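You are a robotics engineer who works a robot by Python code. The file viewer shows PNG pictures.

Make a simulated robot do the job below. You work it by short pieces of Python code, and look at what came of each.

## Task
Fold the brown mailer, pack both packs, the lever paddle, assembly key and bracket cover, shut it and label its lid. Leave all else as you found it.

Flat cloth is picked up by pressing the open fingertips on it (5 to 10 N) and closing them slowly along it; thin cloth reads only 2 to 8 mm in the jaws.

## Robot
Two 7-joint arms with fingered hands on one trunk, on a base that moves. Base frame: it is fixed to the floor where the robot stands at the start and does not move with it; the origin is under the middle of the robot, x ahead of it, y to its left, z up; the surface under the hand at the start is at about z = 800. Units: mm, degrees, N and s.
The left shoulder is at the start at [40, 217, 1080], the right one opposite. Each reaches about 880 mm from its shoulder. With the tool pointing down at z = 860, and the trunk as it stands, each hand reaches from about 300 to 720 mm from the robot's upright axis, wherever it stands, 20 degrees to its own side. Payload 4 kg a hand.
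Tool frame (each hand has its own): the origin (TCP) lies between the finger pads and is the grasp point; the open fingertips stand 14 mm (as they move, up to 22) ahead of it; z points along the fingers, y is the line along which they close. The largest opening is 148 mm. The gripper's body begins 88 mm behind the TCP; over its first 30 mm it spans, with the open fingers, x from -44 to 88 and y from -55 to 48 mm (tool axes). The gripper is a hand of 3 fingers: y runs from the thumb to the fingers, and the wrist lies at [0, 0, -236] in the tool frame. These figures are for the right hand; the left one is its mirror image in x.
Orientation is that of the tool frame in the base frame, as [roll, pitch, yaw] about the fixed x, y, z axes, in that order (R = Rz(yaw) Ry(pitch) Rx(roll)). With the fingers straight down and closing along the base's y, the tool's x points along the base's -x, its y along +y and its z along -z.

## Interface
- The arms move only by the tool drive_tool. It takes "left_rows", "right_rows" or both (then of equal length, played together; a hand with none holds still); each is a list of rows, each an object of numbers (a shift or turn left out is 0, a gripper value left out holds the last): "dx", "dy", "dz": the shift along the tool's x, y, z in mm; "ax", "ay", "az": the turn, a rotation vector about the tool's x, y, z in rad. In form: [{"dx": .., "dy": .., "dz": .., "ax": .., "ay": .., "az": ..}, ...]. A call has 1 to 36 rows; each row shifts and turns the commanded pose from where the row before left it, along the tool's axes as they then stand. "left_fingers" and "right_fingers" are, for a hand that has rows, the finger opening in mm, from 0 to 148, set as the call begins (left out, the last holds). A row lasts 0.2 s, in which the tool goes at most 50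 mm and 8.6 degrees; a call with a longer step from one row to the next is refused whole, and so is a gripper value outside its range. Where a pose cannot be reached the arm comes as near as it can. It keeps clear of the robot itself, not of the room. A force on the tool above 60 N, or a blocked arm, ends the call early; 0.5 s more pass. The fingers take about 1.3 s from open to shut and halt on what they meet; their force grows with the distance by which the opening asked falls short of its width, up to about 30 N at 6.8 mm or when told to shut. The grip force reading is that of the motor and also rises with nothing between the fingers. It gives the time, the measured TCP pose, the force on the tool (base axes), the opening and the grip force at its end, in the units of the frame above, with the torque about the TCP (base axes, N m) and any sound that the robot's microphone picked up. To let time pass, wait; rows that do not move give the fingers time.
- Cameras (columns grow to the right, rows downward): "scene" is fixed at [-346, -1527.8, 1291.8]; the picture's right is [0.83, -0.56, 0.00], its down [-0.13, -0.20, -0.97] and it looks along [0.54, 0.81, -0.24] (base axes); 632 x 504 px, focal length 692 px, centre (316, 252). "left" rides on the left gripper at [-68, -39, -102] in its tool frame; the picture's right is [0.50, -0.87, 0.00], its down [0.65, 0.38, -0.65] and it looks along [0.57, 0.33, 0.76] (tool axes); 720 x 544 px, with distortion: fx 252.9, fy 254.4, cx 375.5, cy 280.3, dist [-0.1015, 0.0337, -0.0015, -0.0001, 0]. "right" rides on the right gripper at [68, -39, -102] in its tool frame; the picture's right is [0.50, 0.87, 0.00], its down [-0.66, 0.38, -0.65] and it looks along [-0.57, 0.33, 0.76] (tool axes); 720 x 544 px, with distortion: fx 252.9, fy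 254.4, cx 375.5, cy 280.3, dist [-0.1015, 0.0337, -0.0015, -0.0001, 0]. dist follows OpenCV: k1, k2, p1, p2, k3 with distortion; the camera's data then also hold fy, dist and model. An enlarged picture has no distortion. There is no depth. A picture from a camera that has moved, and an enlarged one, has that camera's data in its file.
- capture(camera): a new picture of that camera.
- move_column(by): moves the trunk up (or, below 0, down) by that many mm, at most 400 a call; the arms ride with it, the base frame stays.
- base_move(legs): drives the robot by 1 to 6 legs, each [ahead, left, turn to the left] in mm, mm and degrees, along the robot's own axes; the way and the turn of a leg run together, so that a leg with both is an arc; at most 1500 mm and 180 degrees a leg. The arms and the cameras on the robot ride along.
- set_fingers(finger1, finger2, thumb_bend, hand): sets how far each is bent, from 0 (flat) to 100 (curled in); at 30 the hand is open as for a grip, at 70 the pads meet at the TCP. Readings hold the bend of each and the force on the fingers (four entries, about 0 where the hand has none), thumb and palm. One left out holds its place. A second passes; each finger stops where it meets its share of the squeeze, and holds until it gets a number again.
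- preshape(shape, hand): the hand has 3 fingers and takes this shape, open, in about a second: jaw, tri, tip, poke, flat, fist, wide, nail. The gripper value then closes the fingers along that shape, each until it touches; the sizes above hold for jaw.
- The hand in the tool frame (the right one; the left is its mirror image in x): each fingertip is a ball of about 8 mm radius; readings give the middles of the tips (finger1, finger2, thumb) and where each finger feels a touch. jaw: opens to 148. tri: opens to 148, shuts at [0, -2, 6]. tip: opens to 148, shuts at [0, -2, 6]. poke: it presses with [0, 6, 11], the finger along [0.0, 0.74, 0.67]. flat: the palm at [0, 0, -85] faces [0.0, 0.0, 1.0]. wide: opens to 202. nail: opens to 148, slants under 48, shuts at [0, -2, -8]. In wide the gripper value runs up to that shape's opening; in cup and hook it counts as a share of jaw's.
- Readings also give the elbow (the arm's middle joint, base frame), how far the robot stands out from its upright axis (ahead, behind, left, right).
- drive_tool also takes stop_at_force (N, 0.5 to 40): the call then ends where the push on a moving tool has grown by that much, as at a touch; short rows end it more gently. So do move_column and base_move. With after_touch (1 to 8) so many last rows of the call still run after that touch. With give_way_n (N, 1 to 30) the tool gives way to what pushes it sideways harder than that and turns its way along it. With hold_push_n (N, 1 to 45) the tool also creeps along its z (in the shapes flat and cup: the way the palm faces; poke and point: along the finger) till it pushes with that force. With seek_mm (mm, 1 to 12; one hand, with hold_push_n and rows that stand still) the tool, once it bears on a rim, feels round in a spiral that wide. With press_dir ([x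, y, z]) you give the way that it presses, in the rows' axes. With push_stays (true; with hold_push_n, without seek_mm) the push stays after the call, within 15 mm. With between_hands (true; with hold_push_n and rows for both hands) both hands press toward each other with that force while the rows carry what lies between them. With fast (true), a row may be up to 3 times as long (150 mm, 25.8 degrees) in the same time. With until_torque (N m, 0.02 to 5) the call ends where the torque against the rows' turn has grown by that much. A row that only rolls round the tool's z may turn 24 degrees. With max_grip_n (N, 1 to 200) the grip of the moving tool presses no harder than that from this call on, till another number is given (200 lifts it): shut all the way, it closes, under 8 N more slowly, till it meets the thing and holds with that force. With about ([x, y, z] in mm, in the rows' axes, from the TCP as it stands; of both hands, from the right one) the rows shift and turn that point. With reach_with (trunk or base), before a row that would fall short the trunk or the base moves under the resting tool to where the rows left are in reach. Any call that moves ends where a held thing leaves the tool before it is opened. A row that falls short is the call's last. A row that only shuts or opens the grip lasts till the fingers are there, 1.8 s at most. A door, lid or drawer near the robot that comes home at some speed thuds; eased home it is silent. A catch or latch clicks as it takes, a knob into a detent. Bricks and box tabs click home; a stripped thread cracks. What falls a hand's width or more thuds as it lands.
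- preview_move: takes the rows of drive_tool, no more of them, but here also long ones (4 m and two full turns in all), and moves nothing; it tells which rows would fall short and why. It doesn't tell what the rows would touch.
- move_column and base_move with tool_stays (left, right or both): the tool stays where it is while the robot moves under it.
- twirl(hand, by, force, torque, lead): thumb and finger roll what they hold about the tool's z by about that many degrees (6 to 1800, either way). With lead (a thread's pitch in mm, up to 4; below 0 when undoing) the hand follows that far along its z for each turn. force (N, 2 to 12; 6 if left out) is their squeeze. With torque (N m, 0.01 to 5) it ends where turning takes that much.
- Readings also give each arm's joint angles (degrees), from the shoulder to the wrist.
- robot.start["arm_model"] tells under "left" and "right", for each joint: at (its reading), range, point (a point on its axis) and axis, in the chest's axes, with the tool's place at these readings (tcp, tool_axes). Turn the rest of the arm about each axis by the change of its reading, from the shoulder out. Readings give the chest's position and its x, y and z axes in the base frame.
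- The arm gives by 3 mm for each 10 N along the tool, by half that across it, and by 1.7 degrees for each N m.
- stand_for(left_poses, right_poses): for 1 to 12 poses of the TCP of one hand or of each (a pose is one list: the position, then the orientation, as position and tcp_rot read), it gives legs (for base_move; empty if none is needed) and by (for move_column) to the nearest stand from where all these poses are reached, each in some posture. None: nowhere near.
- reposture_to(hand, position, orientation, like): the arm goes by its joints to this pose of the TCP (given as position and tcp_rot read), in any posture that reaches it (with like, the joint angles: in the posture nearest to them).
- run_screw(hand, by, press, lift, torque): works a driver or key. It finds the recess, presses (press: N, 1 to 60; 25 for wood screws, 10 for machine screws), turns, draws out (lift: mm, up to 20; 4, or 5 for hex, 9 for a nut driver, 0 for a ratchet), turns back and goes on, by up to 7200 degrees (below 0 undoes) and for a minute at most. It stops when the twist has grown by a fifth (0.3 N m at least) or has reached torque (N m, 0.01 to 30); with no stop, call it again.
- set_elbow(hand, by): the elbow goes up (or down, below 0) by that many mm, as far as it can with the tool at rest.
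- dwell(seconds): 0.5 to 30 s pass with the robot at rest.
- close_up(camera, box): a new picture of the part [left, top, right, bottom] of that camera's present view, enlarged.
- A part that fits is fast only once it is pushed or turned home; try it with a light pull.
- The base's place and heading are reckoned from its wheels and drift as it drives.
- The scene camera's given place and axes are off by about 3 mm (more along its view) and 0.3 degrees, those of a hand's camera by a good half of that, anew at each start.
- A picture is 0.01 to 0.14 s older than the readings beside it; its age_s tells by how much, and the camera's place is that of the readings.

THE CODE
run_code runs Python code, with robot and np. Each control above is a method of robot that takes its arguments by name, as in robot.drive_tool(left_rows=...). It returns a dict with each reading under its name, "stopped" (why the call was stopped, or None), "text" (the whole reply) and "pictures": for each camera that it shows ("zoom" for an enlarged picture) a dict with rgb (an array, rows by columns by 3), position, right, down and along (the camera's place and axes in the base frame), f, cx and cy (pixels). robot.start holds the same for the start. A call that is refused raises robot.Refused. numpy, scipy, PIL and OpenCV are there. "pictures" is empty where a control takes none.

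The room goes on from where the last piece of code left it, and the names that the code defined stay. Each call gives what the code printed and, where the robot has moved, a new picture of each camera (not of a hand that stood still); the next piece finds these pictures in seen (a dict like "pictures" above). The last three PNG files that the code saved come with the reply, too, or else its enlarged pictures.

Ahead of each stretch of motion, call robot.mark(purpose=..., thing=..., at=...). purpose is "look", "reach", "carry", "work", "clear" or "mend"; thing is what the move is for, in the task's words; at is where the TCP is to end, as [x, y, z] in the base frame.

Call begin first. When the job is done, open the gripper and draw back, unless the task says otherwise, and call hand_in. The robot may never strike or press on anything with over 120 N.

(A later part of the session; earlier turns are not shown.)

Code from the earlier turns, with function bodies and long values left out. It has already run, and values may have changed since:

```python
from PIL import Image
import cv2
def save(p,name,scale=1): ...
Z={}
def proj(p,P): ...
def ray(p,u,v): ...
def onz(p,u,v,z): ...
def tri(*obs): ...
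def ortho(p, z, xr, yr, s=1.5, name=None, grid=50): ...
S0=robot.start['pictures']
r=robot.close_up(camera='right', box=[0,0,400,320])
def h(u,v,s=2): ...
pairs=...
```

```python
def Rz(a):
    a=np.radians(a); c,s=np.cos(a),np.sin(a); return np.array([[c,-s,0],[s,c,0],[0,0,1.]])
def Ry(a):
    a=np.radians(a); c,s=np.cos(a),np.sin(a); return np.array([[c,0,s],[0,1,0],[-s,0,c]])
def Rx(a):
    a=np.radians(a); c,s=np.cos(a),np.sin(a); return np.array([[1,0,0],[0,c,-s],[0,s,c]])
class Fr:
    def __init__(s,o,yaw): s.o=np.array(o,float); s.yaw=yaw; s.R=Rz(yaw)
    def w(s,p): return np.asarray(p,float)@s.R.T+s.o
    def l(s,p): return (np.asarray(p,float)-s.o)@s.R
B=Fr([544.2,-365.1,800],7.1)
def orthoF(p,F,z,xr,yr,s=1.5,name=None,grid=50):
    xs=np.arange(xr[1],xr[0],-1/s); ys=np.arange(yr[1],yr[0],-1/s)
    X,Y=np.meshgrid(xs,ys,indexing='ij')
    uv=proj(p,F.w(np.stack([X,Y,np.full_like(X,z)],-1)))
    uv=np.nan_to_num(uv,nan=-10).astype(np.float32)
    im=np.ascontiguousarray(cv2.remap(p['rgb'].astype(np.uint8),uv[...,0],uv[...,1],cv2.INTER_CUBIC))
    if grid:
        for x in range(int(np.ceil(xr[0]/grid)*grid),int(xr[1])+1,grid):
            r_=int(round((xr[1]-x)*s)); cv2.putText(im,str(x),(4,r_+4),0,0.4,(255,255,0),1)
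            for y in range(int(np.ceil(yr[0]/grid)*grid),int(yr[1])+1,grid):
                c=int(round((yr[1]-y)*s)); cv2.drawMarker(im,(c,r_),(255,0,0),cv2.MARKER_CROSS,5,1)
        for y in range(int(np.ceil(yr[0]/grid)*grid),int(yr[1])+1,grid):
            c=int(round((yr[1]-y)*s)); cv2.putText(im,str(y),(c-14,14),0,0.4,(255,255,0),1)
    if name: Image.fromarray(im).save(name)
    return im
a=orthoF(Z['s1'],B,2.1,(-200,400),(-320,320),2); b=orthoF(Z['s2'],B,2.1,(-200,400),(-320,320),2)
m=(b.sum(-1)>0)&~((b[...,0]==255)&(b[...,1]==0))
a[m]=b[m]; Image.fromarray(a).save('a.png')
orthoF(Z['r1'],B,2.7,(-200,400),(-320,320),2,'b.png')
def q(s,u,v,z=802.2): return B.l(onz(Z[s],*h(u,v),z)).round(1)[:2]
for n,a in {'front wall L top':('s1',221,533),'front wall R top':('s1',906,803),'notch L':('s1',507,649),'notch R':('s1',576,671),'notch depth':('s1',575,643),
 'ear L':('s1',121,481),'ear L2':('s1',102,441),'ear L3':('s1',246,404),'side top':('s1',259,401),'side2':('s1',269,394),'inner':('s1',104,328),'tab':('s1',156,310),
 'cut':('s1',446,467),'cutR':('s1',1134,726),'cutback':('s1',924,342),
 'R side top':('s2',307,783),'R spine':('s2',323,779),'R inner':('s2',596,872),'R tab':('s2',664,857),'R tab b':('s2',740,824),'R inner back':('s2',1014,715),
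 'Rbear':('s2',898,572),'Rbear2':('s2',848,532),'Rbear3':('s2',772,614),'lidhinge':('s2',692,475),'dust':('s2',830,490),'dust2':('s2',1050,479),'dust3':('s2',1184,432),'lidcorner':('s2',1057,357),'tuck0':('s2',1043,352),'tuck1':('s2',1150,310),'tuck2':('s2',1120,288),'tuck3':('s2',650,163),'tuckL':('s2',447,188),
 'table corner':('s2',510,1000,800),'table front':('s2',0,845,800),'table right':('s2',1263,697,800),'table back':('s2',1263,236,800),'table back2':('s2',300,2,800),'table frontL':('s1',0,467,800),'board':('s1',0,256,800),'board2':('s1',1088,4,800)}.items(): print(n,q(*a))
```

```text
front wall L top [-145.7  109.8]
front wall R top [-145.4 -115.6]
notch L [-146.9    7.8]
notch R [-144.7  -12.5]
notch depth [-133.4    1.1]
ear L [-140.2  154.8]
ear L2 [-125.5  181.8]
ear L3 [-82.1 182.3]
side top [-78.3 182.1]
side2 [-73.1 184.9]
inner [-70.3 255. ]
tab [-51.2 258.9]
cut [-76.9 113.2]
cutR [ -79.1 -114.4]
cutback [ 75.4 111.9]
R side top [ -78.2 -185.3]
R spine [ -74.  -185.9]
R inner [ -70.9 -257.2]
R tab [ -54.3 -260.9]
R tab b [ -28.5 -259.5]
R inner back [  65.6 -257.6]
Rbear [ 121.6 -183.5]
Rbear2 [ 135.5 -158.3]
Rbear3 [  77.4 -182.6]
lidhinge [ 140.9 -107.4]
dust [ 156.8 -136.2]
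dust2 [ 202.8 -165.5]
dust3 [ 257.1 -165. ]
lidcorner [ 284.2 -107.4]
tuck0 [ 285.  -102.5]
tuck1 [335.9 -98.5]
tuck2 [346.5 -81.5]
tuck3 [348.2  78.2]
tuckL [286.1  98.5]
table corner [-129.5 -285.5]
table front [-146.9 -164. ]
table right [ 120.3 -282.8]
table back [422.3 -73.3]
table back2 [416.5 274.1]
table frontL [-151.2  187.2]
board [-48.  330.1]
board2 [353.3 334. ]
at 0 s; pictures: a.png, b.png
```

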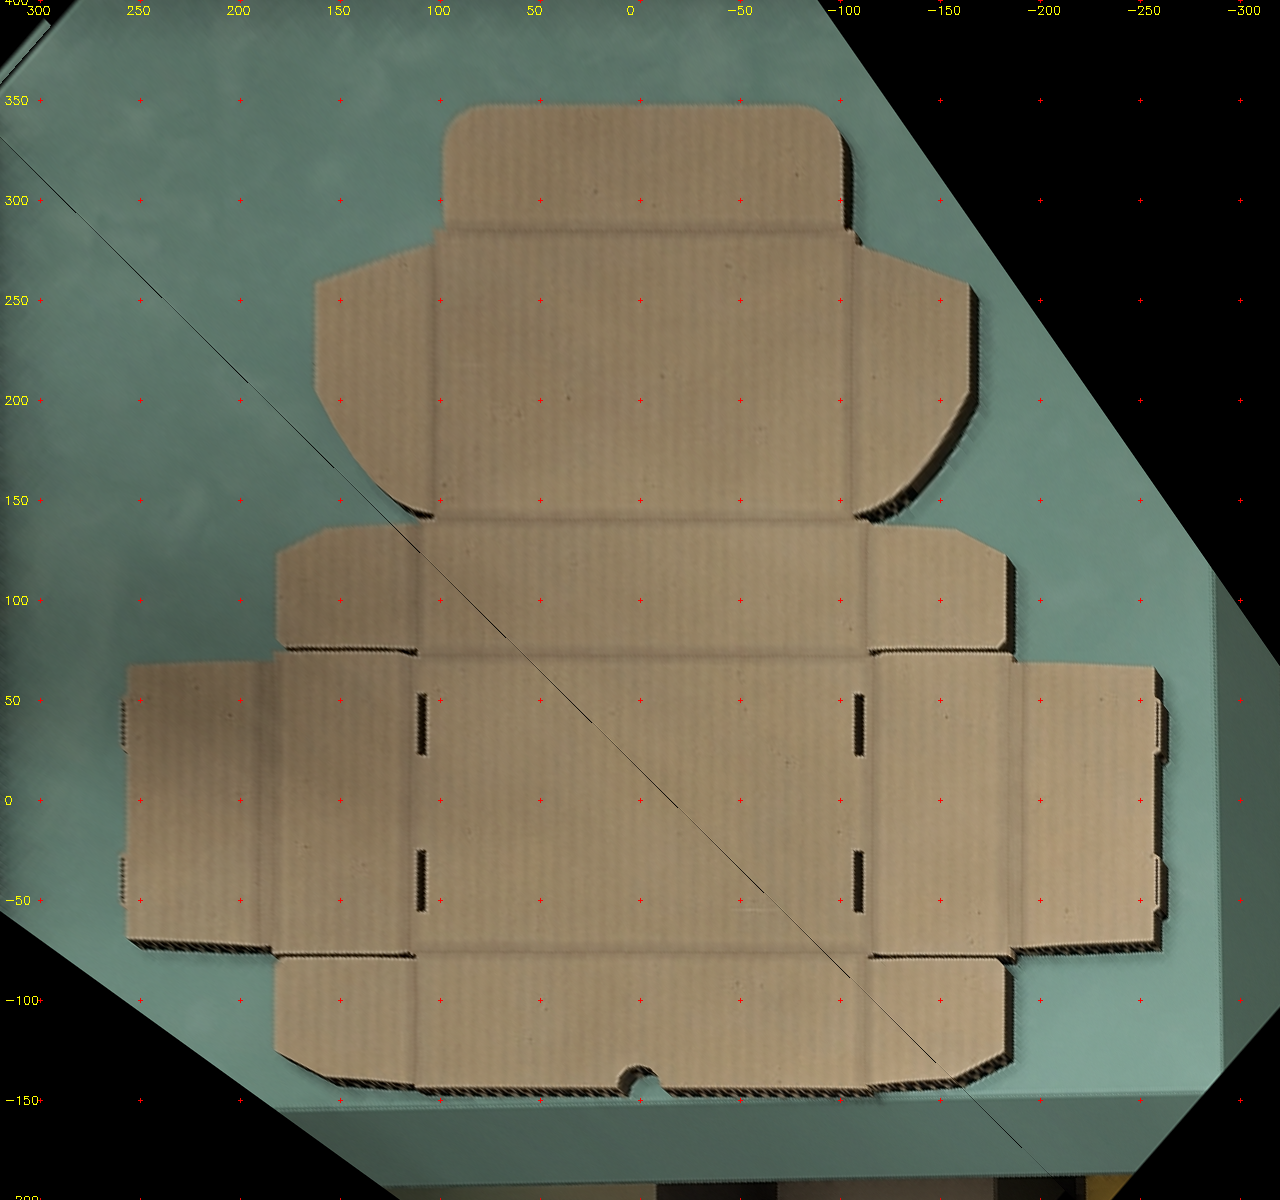

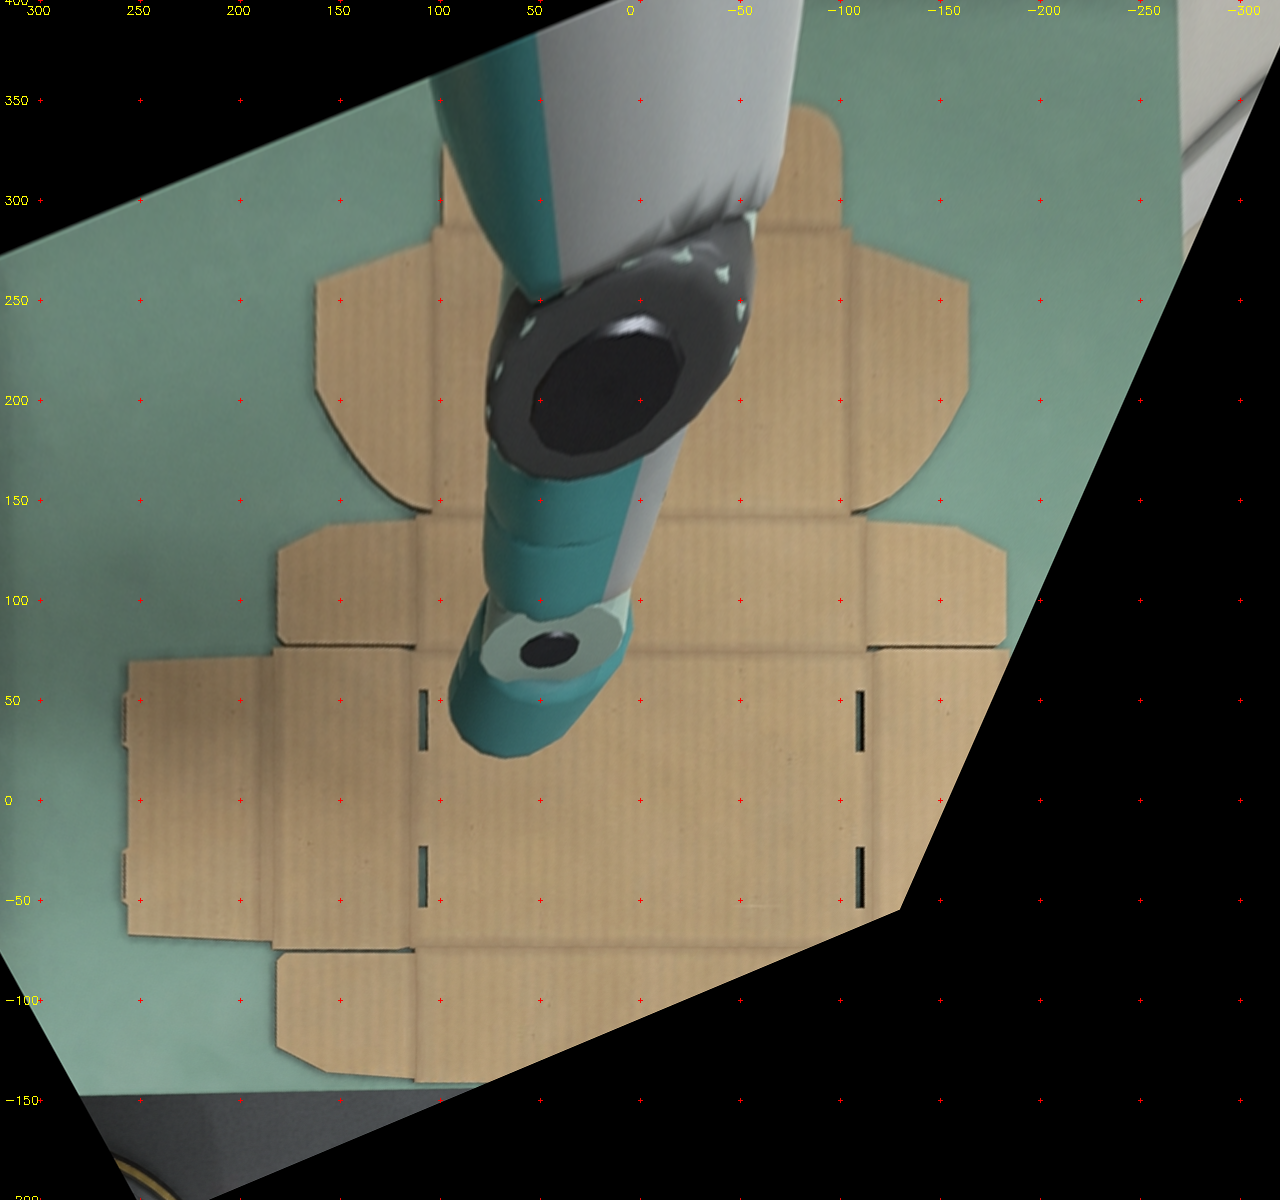

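```python
r=robot.close_up(camera='scene', box=[160,70,340,215]); Z['s3']=r['pictures']['zoom']; save(Z['s3'],'a.png',2)
r=robot.close_up(camera='scene', box=[140,140,380,310]); Z['s4']=r['pictures']['zoom']; save(Z['s4'],'b.png',2)
r=robot.close_up(camera='scene', box=[100,280,632,504]); Z['s5']=r['pictures']['zoom']; save(Z['s5'],'c.png',2)
```

```text
at 0 s; pictures: a.png, b.png, c.png
```

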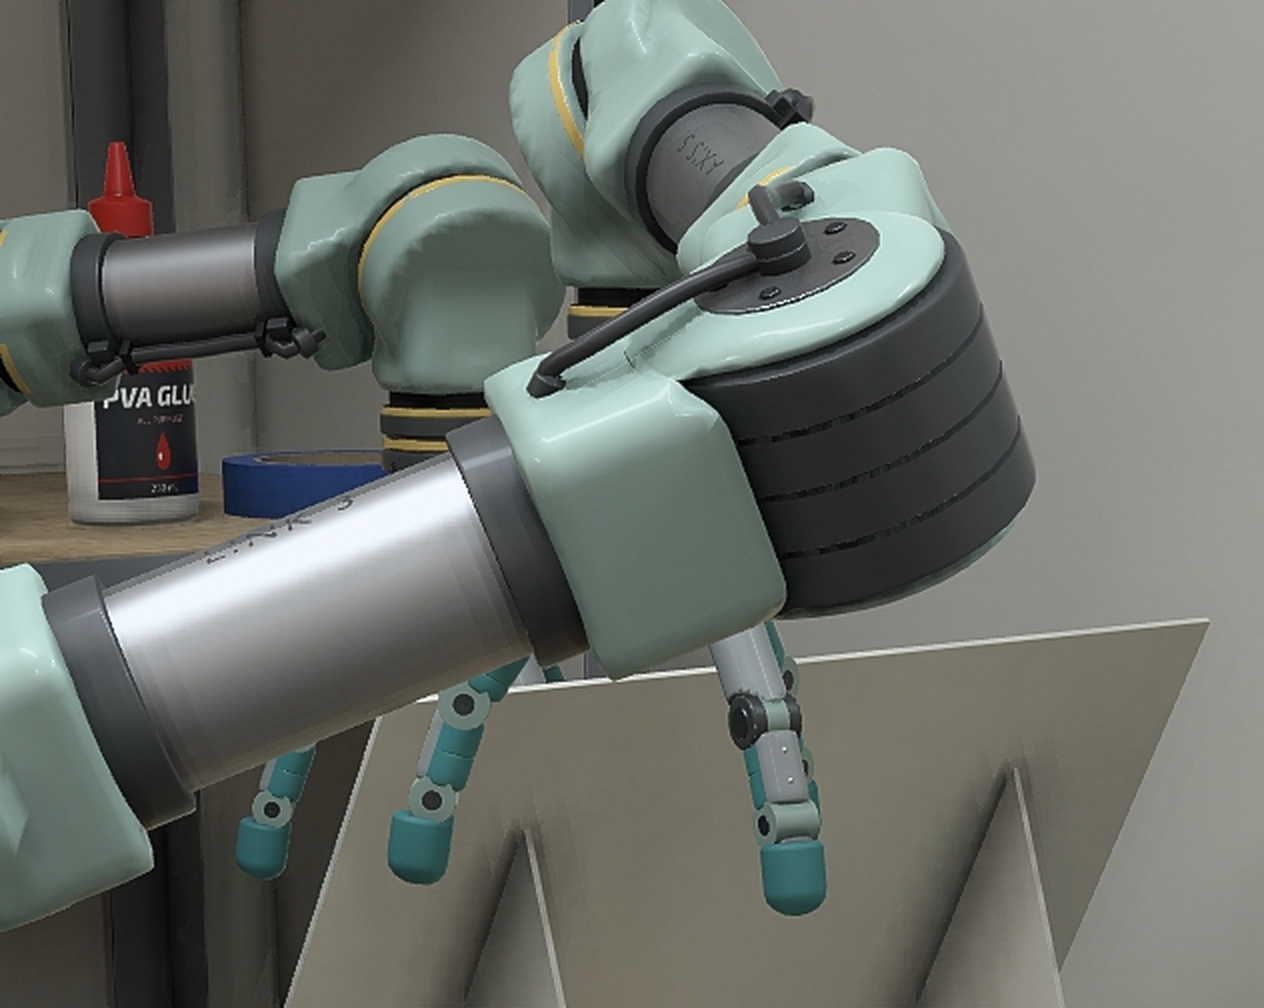

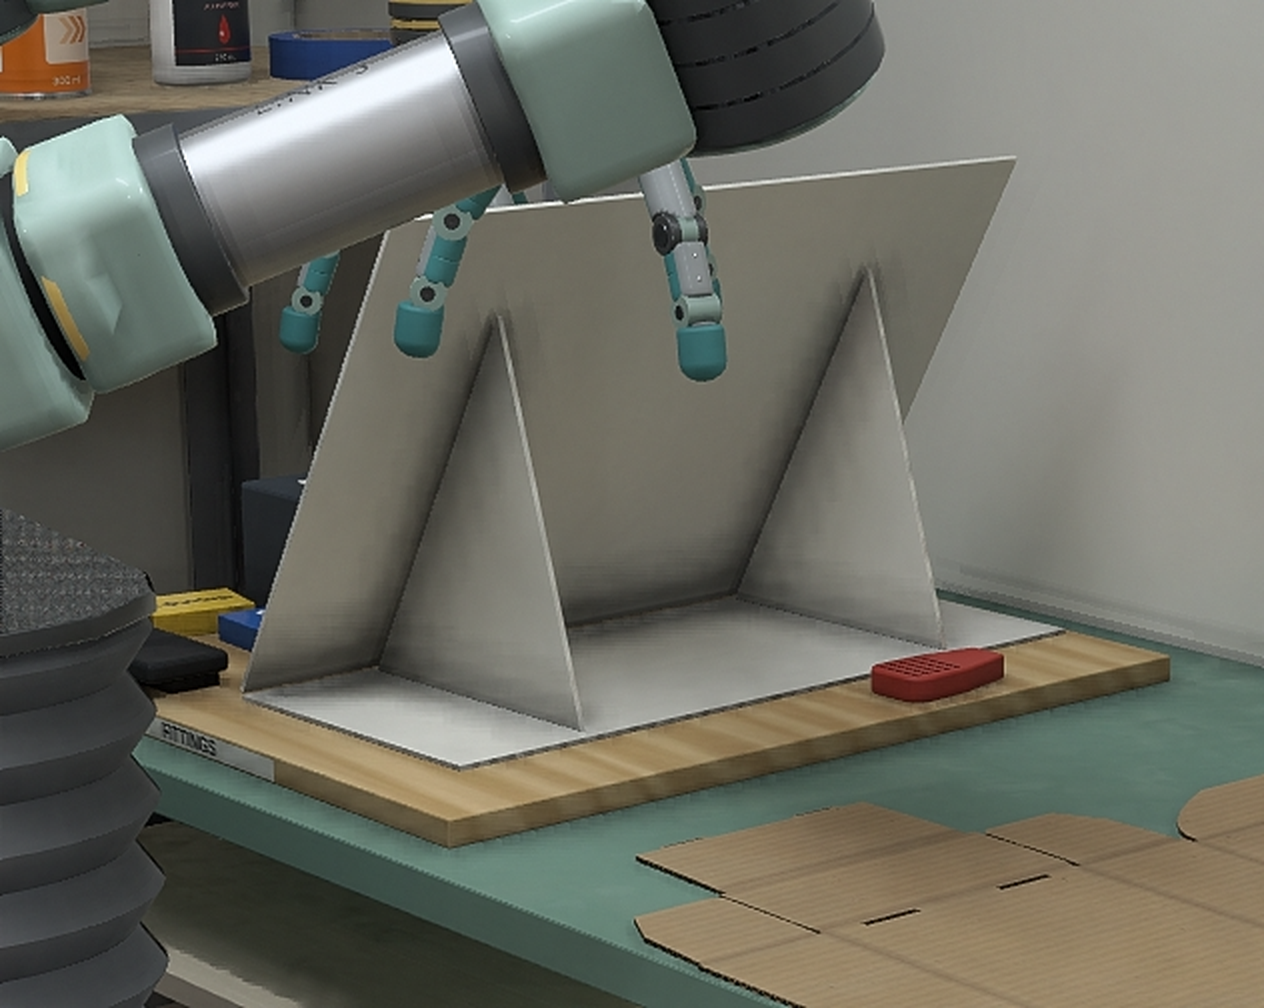

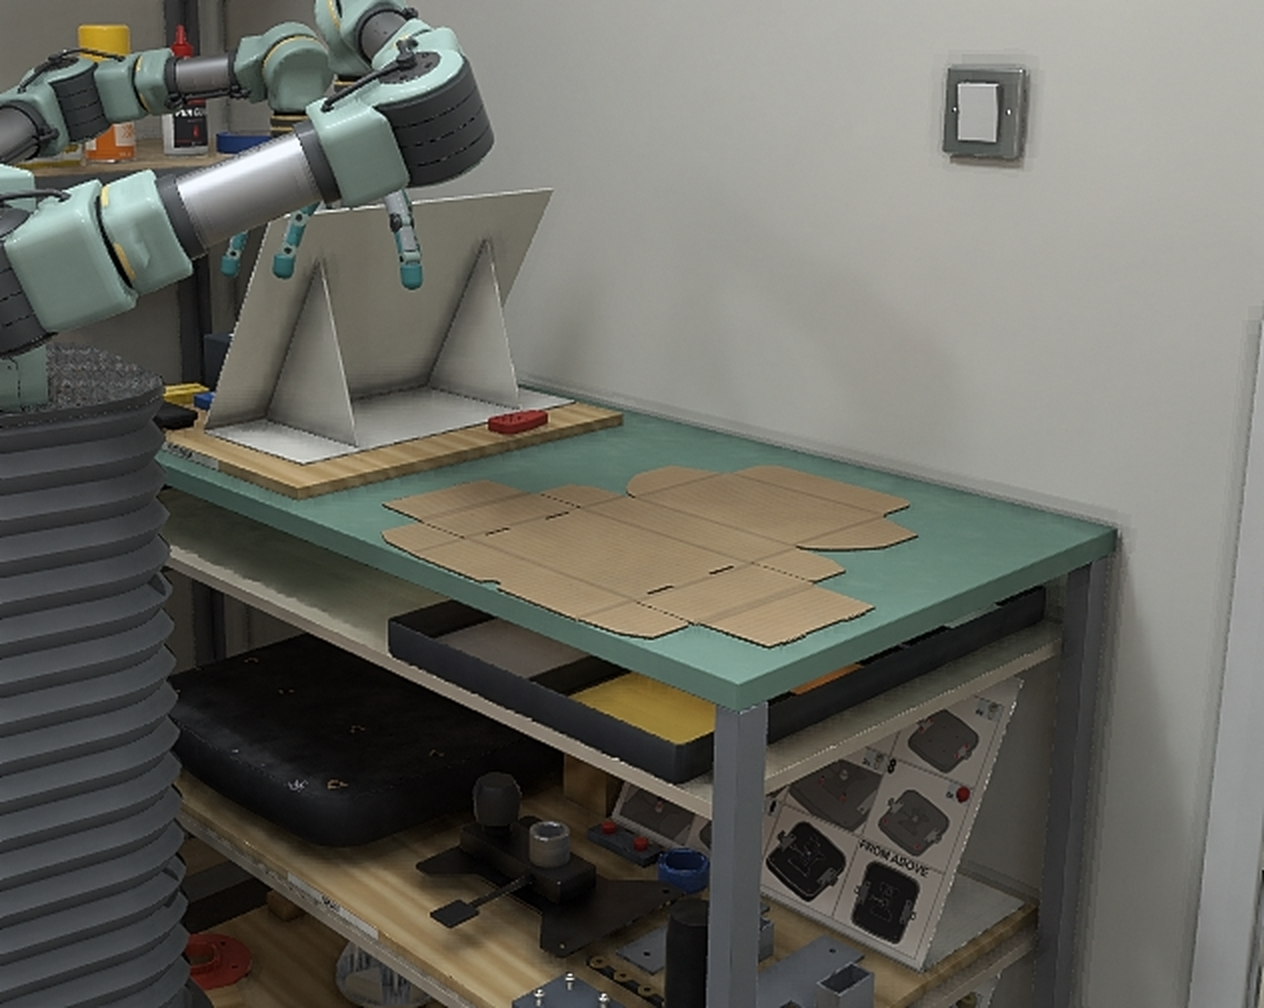

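```python
r=robot.close_up(camera='right', box=[300,120,720,440]); Z['r2']=r['pictures']['zoom']; save(Z['r2'],'b.png',2)
for n,(u,v,z) in {'board near corner top':(450,820,818),'board near corner bot':(450,846,800),'board far top':(1169,656,818),'board far bot':(1169,681,800),'easel foot':(245,692,820),'easel base corner':(460,767,820),'easel base far':(1063,630,820)}.items():
    print(n,onz(Z['s4'],*h(u,v),z).round(1),B.l(onz(Z['s4'],*h(u,v),z)).round(1))
# easel foot line in left camera
p1=onz(Z['l3'],*h(955,418,1.5),820); p2=onz(Z['l2'],*h(475,0,1.5),820); print(p1,p2)
e=(p2-p1)/np.linalg.norm(p2-p1); n=np.cross([0,0,1],e)
# top far corner lies in the vertical plane across the easel's far end
far=onz(Z['s4'],*h(1063,630),820)
d=ray(Z['s4'],*h(1015,158)); o=Z['s4']['position']; t=((far-o)@e)/(d@e); top=o+t*d; print('top far',top,B.l(top))
d=ray(Z['s4'],*h(386,228)); t=((p1-o)@e)/(d@e); print('near edge',o+t*d)
up=(top-p1)-((top-p1)@e)*e; H=np.linalg.norm(up); up/=H; print(up,H)
def rect(p,o,ex,ey,xr,yr,s,name):
    xs=np.arange(xr[0],xr[1],1/s); ys=np.arange(yr[1],yr[0],-1/s); X,Y=np.meshgrid(xs,ys)
    uv=np.nan_to_num(proj(p,o+X[...,None]*ex+Y[...,None]*ey),nan=-10).astype(np.float32)
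    im=cv2.remap(p['rgb'].astype(np.uint8),uv[...,0],uv[...,1],cv2.INTER_CUBIC); im=np.clip(im*1.5,0,255).astype(np.uint8); Image.fromarray(im).save(name)
EAS=(p1,-e,up)
rect(S0['left'],p1,-e,up,(-420,20),(-10,300),3,'a.png')
```

```text
board near corner top [375.1 -67.8 818. ] [-131.1  315.9   18. ]
board near corner bot [382.9 -51.  800. ] [-121.2  331.6    0. ]
board far top [843.9  -2.1 818. ] [342.2 323.2  18. ]
board far bot [853.7  10.1 800. ] [353.5 334.1   0. ]
easel foot [391. 199. 820.] [-82.3 578.7  20. ]
easel base corner [417.3   5.  820. ] [-80.2 382.9  20. ]
easel base far [827.1  73.  820. ] [334.9 399.8  20. ]
[394.63904095 208.50819004 820.        ] [692.56086915 259.54006237 820.        ]
top far [ 820.38347708  112.33489401 1079.93993644] [333.07734297 439.63720797 279.93993644]
near edge [ 418.60178624   68.61473602 1073.90595869]
[ 0.09113118 -0.53201982  0.84181353] 308.78564764861426
at 0 s; pictures: b.png, a.png
```

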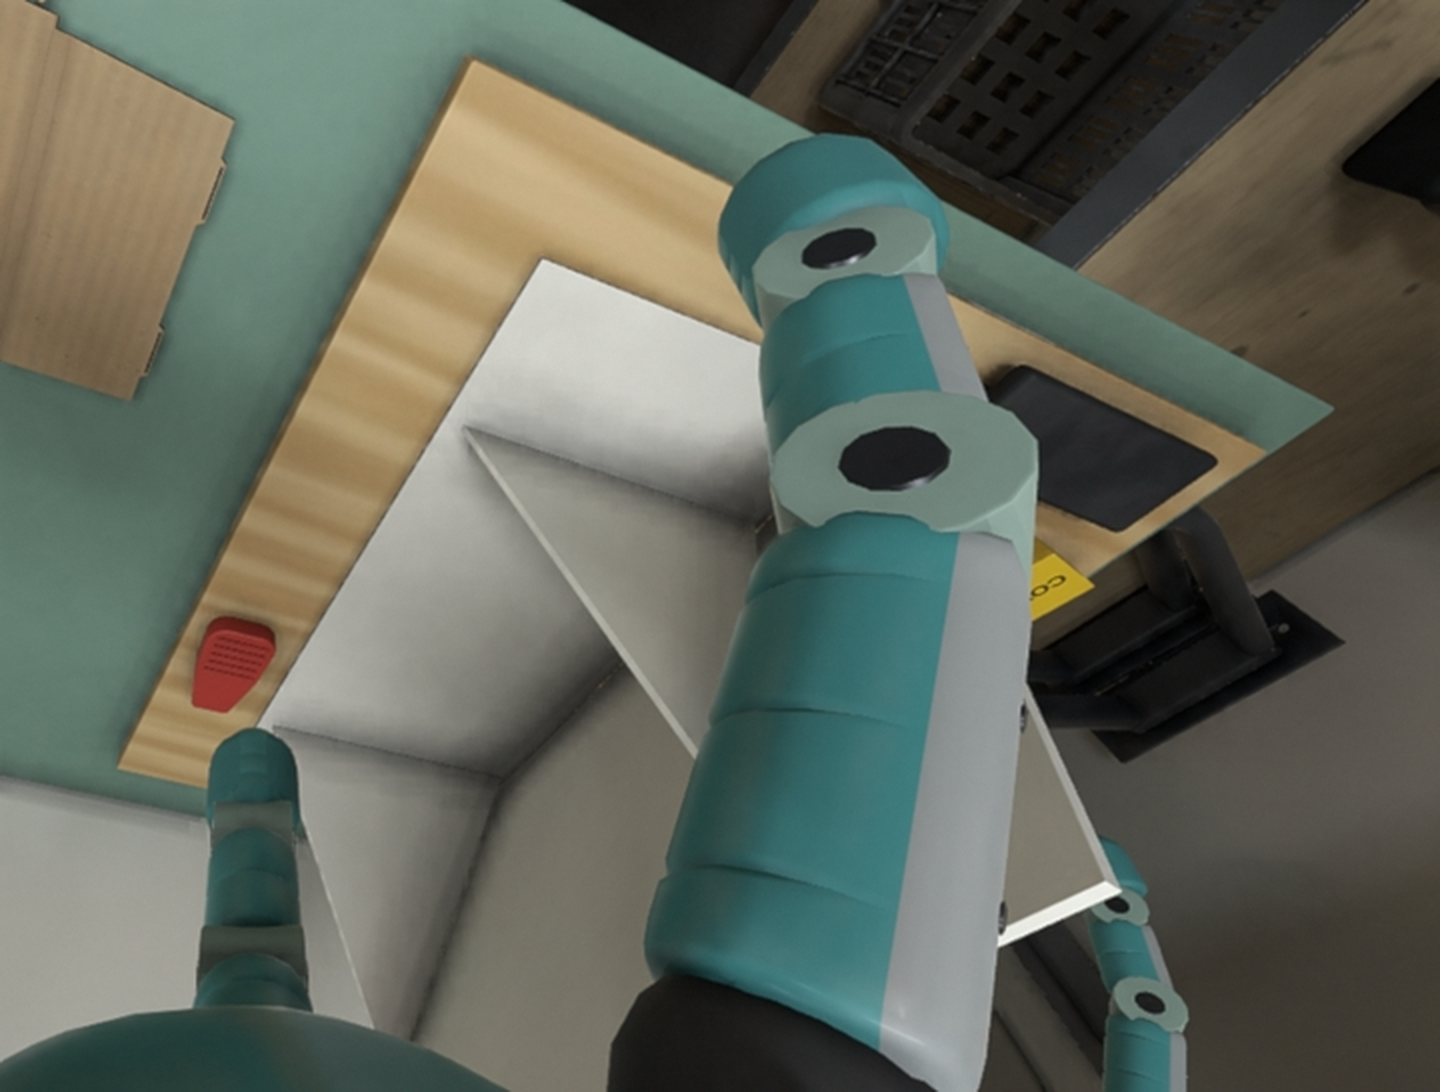

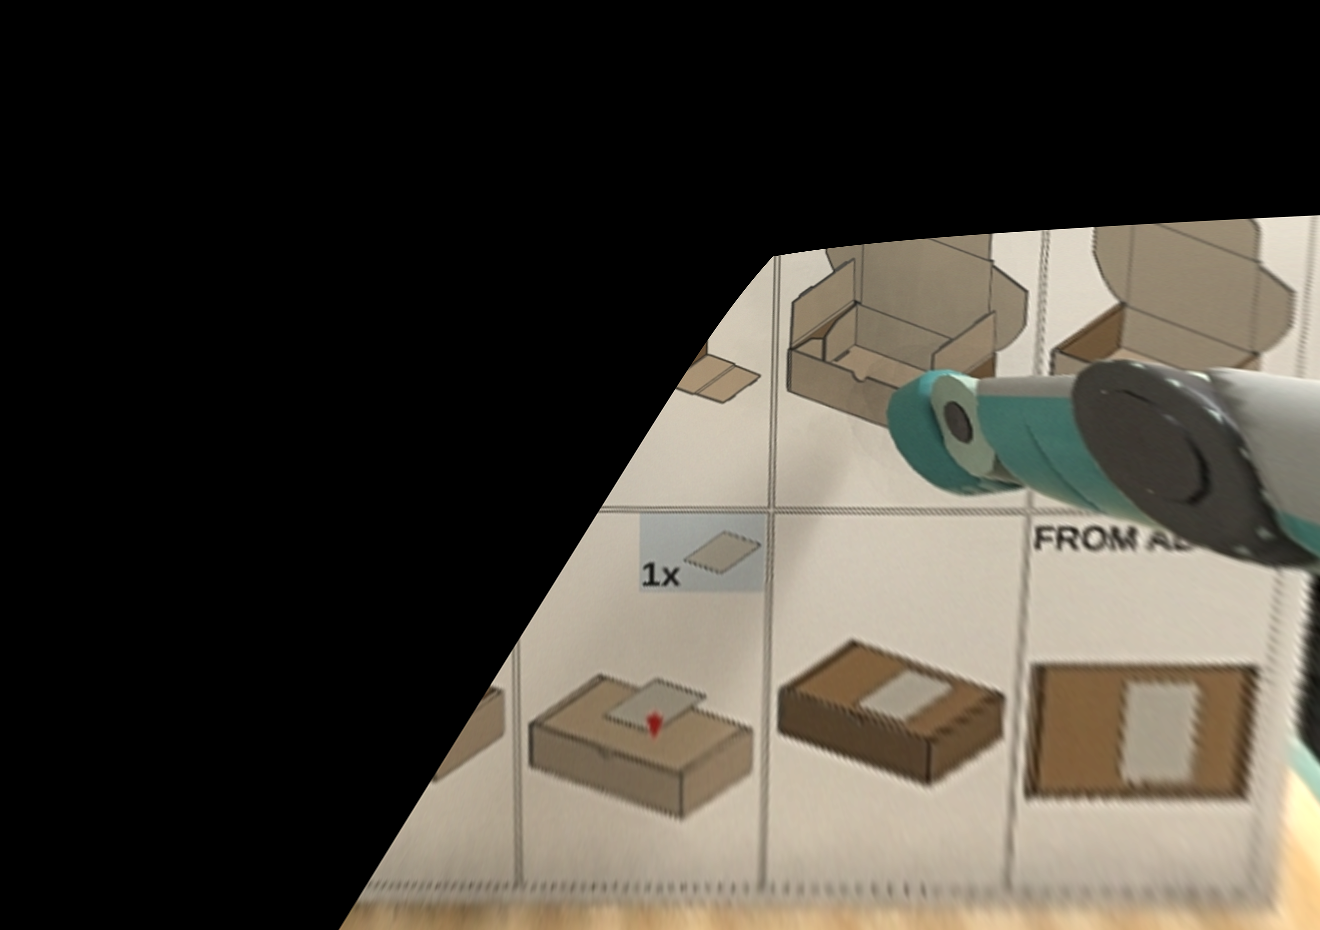

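```python
r=robot.close_up(camera='left', box=[390,110,560,280]); Z['l4']=r['pictures']['zoom']
rect(Z['l4'],p1,-e,up,(-180,20),(-10,130),6,'a.png')
r=robot.close_up(camera='scene', box=[150,215,255,290]); Z['s6']=r['pictures']['zoom']; save(Z['s6'],'b.png',2)
r=robot.close_up(camera='scene', box=[270,220,375,290]); Z['s7']=r['pictures']['zoom']; save(Z['s7'],'c.png',2)
```

```text
at 0 s; pictures: a.png, b.png, c.png
```

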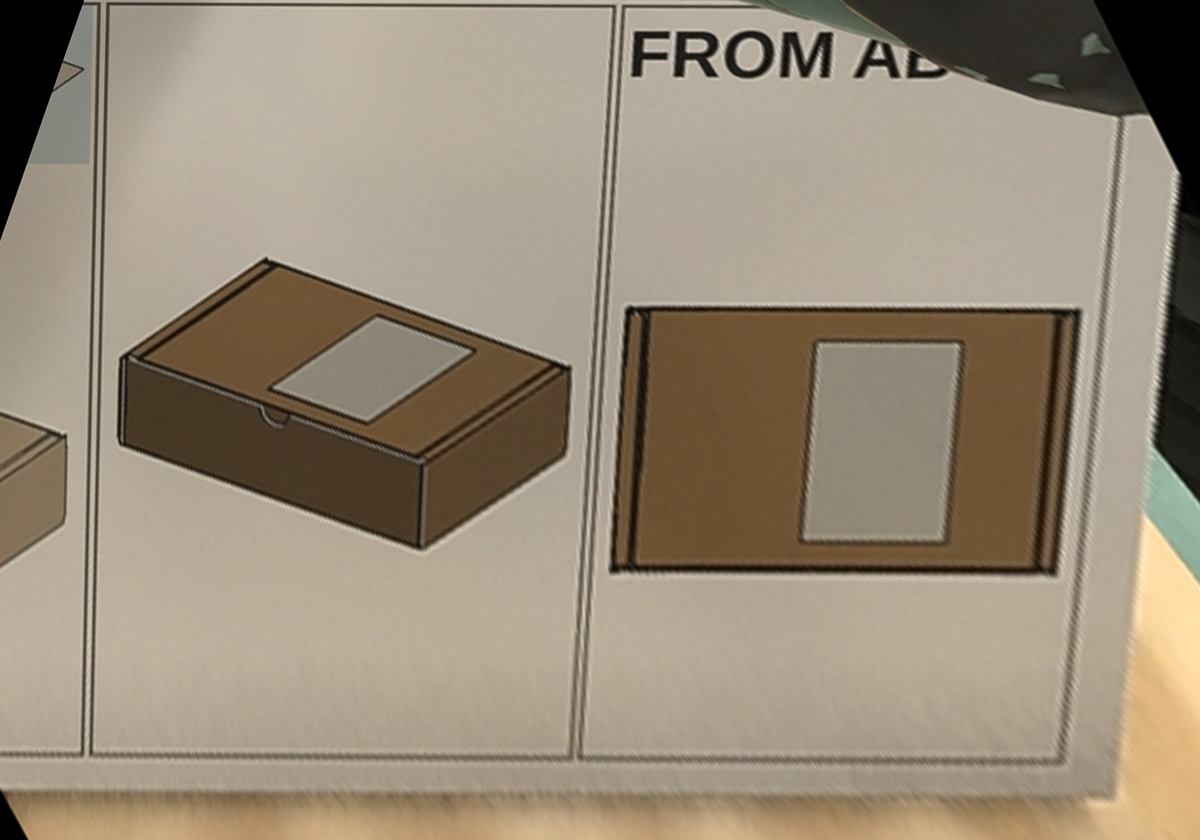

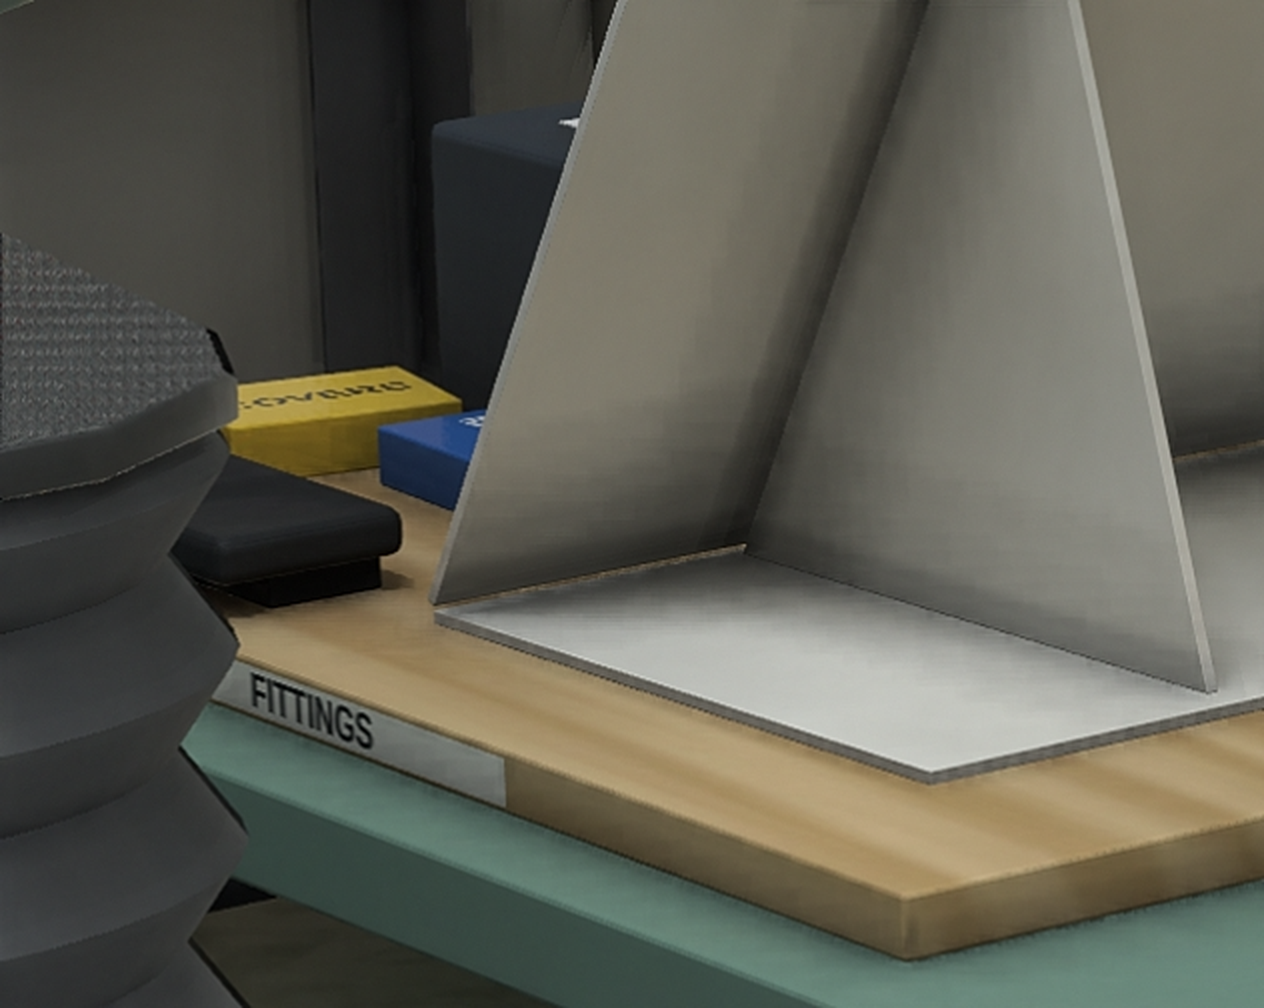

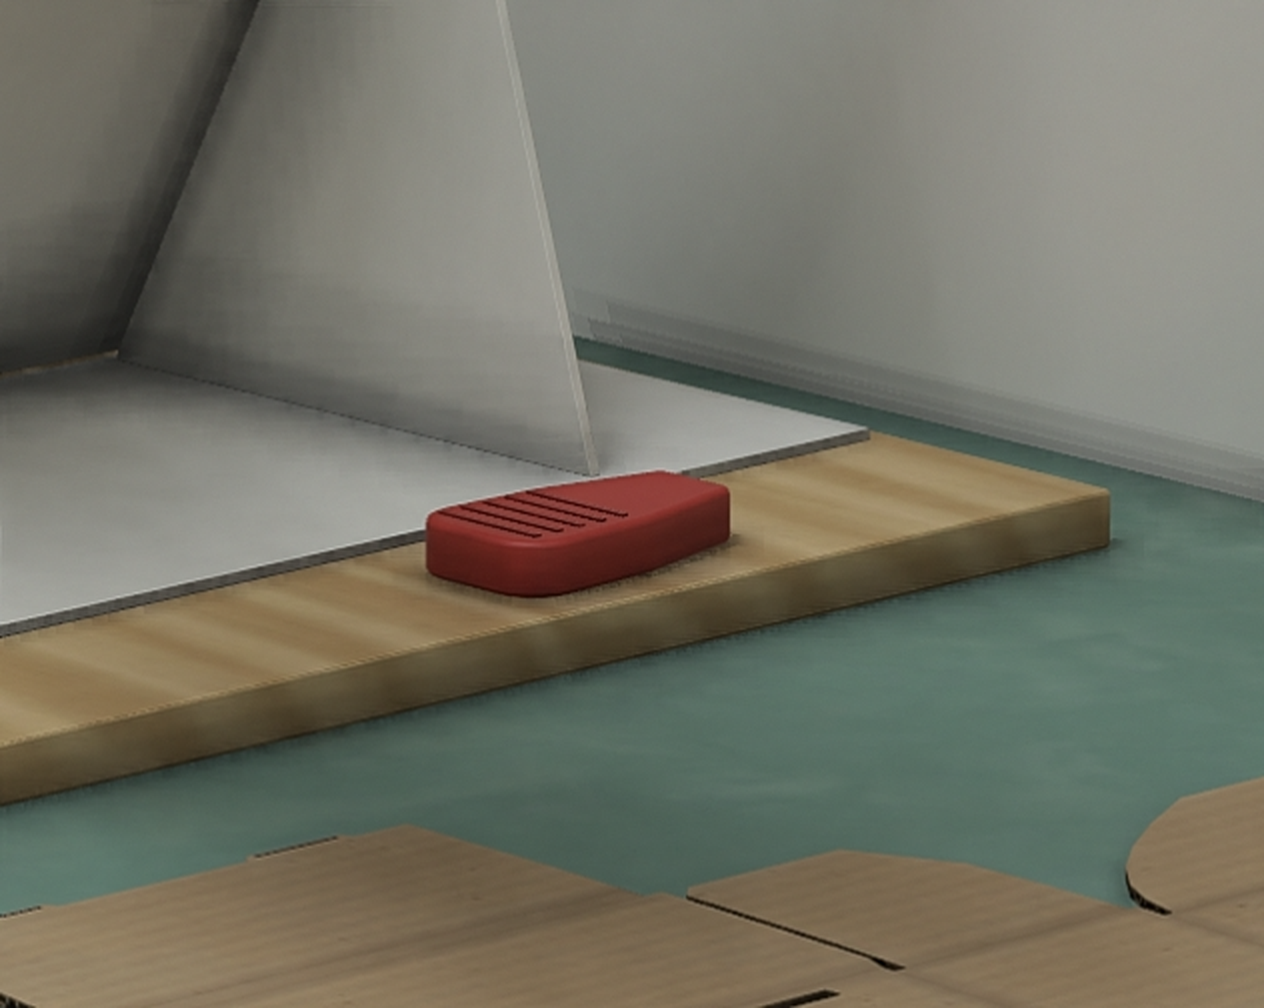

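```python
from scipy.spatial.transform import Rotation as Rot, Slerp
def rpy2R(r): return Rz(r[2])@Ry(r[1])@Rx(r[0])
def R2rpy(R): return Rot.from_matrix(R).as_euler('xyz',degrees=True)
st=robot.start
Rr=rpy2R(st['right_tcp_rot']); pr=np.array(st['right_position'])
def toolray(p,u,v): return Rr.T@(p['position']-pr), Rr.T@ray(p,u,v)
for name,ang,pts,off in [('f1',30,[(838,247),(894,458)],-10),('th',-90,[(713,662),(668,866)],10)]:
    er=np.array([np.cos(np.radians(ang)),np.sin(np.radians(ang)),0]); et=np.array([-er[1],er[0],0])
    for (u,v) in pts:
        o,d=toolray(Z['r2' if name=='f1' else 'r1'],*h(u,v))
        for k in (0.8,1.0,1.2):
            t=(off*k-o@et)/(d@et); X=o+t*d; print(name,k,round(X@er,1),round(X[2],1),end=' | ')
        print()
print(S0['right']['position']-pr, Rr.T@(S0['right']['position']-pr))
r=robot.close_up(camera='scene', box=[0,0,260,270]); save(r['pictures']['zoom'],'a.png',2)
r=robot.close_up(camera='right', box=[560,340,720,544]); save(r['pictures']['zoom'],'b.png',1.5)
```

```text
f1 0.8 75.9 -16.7 | f1 1.0 74.6 -19.6 | f1 1.2 73.3 -22.5 | 
f1 0.8 64.6 -48.1 | f1 1.0 63.7 -50.0 | f1 1.2 62.8 -51.8 | 
th 0.8 77.7 -19.2 | th 1.0 76.4 -22.1 | th 1.2 75.1 -24.9 | 
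th 0.8 66.3 -48.6 | th 1.0 65.4 -50.4 | th 1.2 64.6 -52.3 | 
[-66.8 -39.6 103.9] [  66.84260132  -40.01400987 -103.71381616]
at 0 s; pictures: a.png, b.png
```

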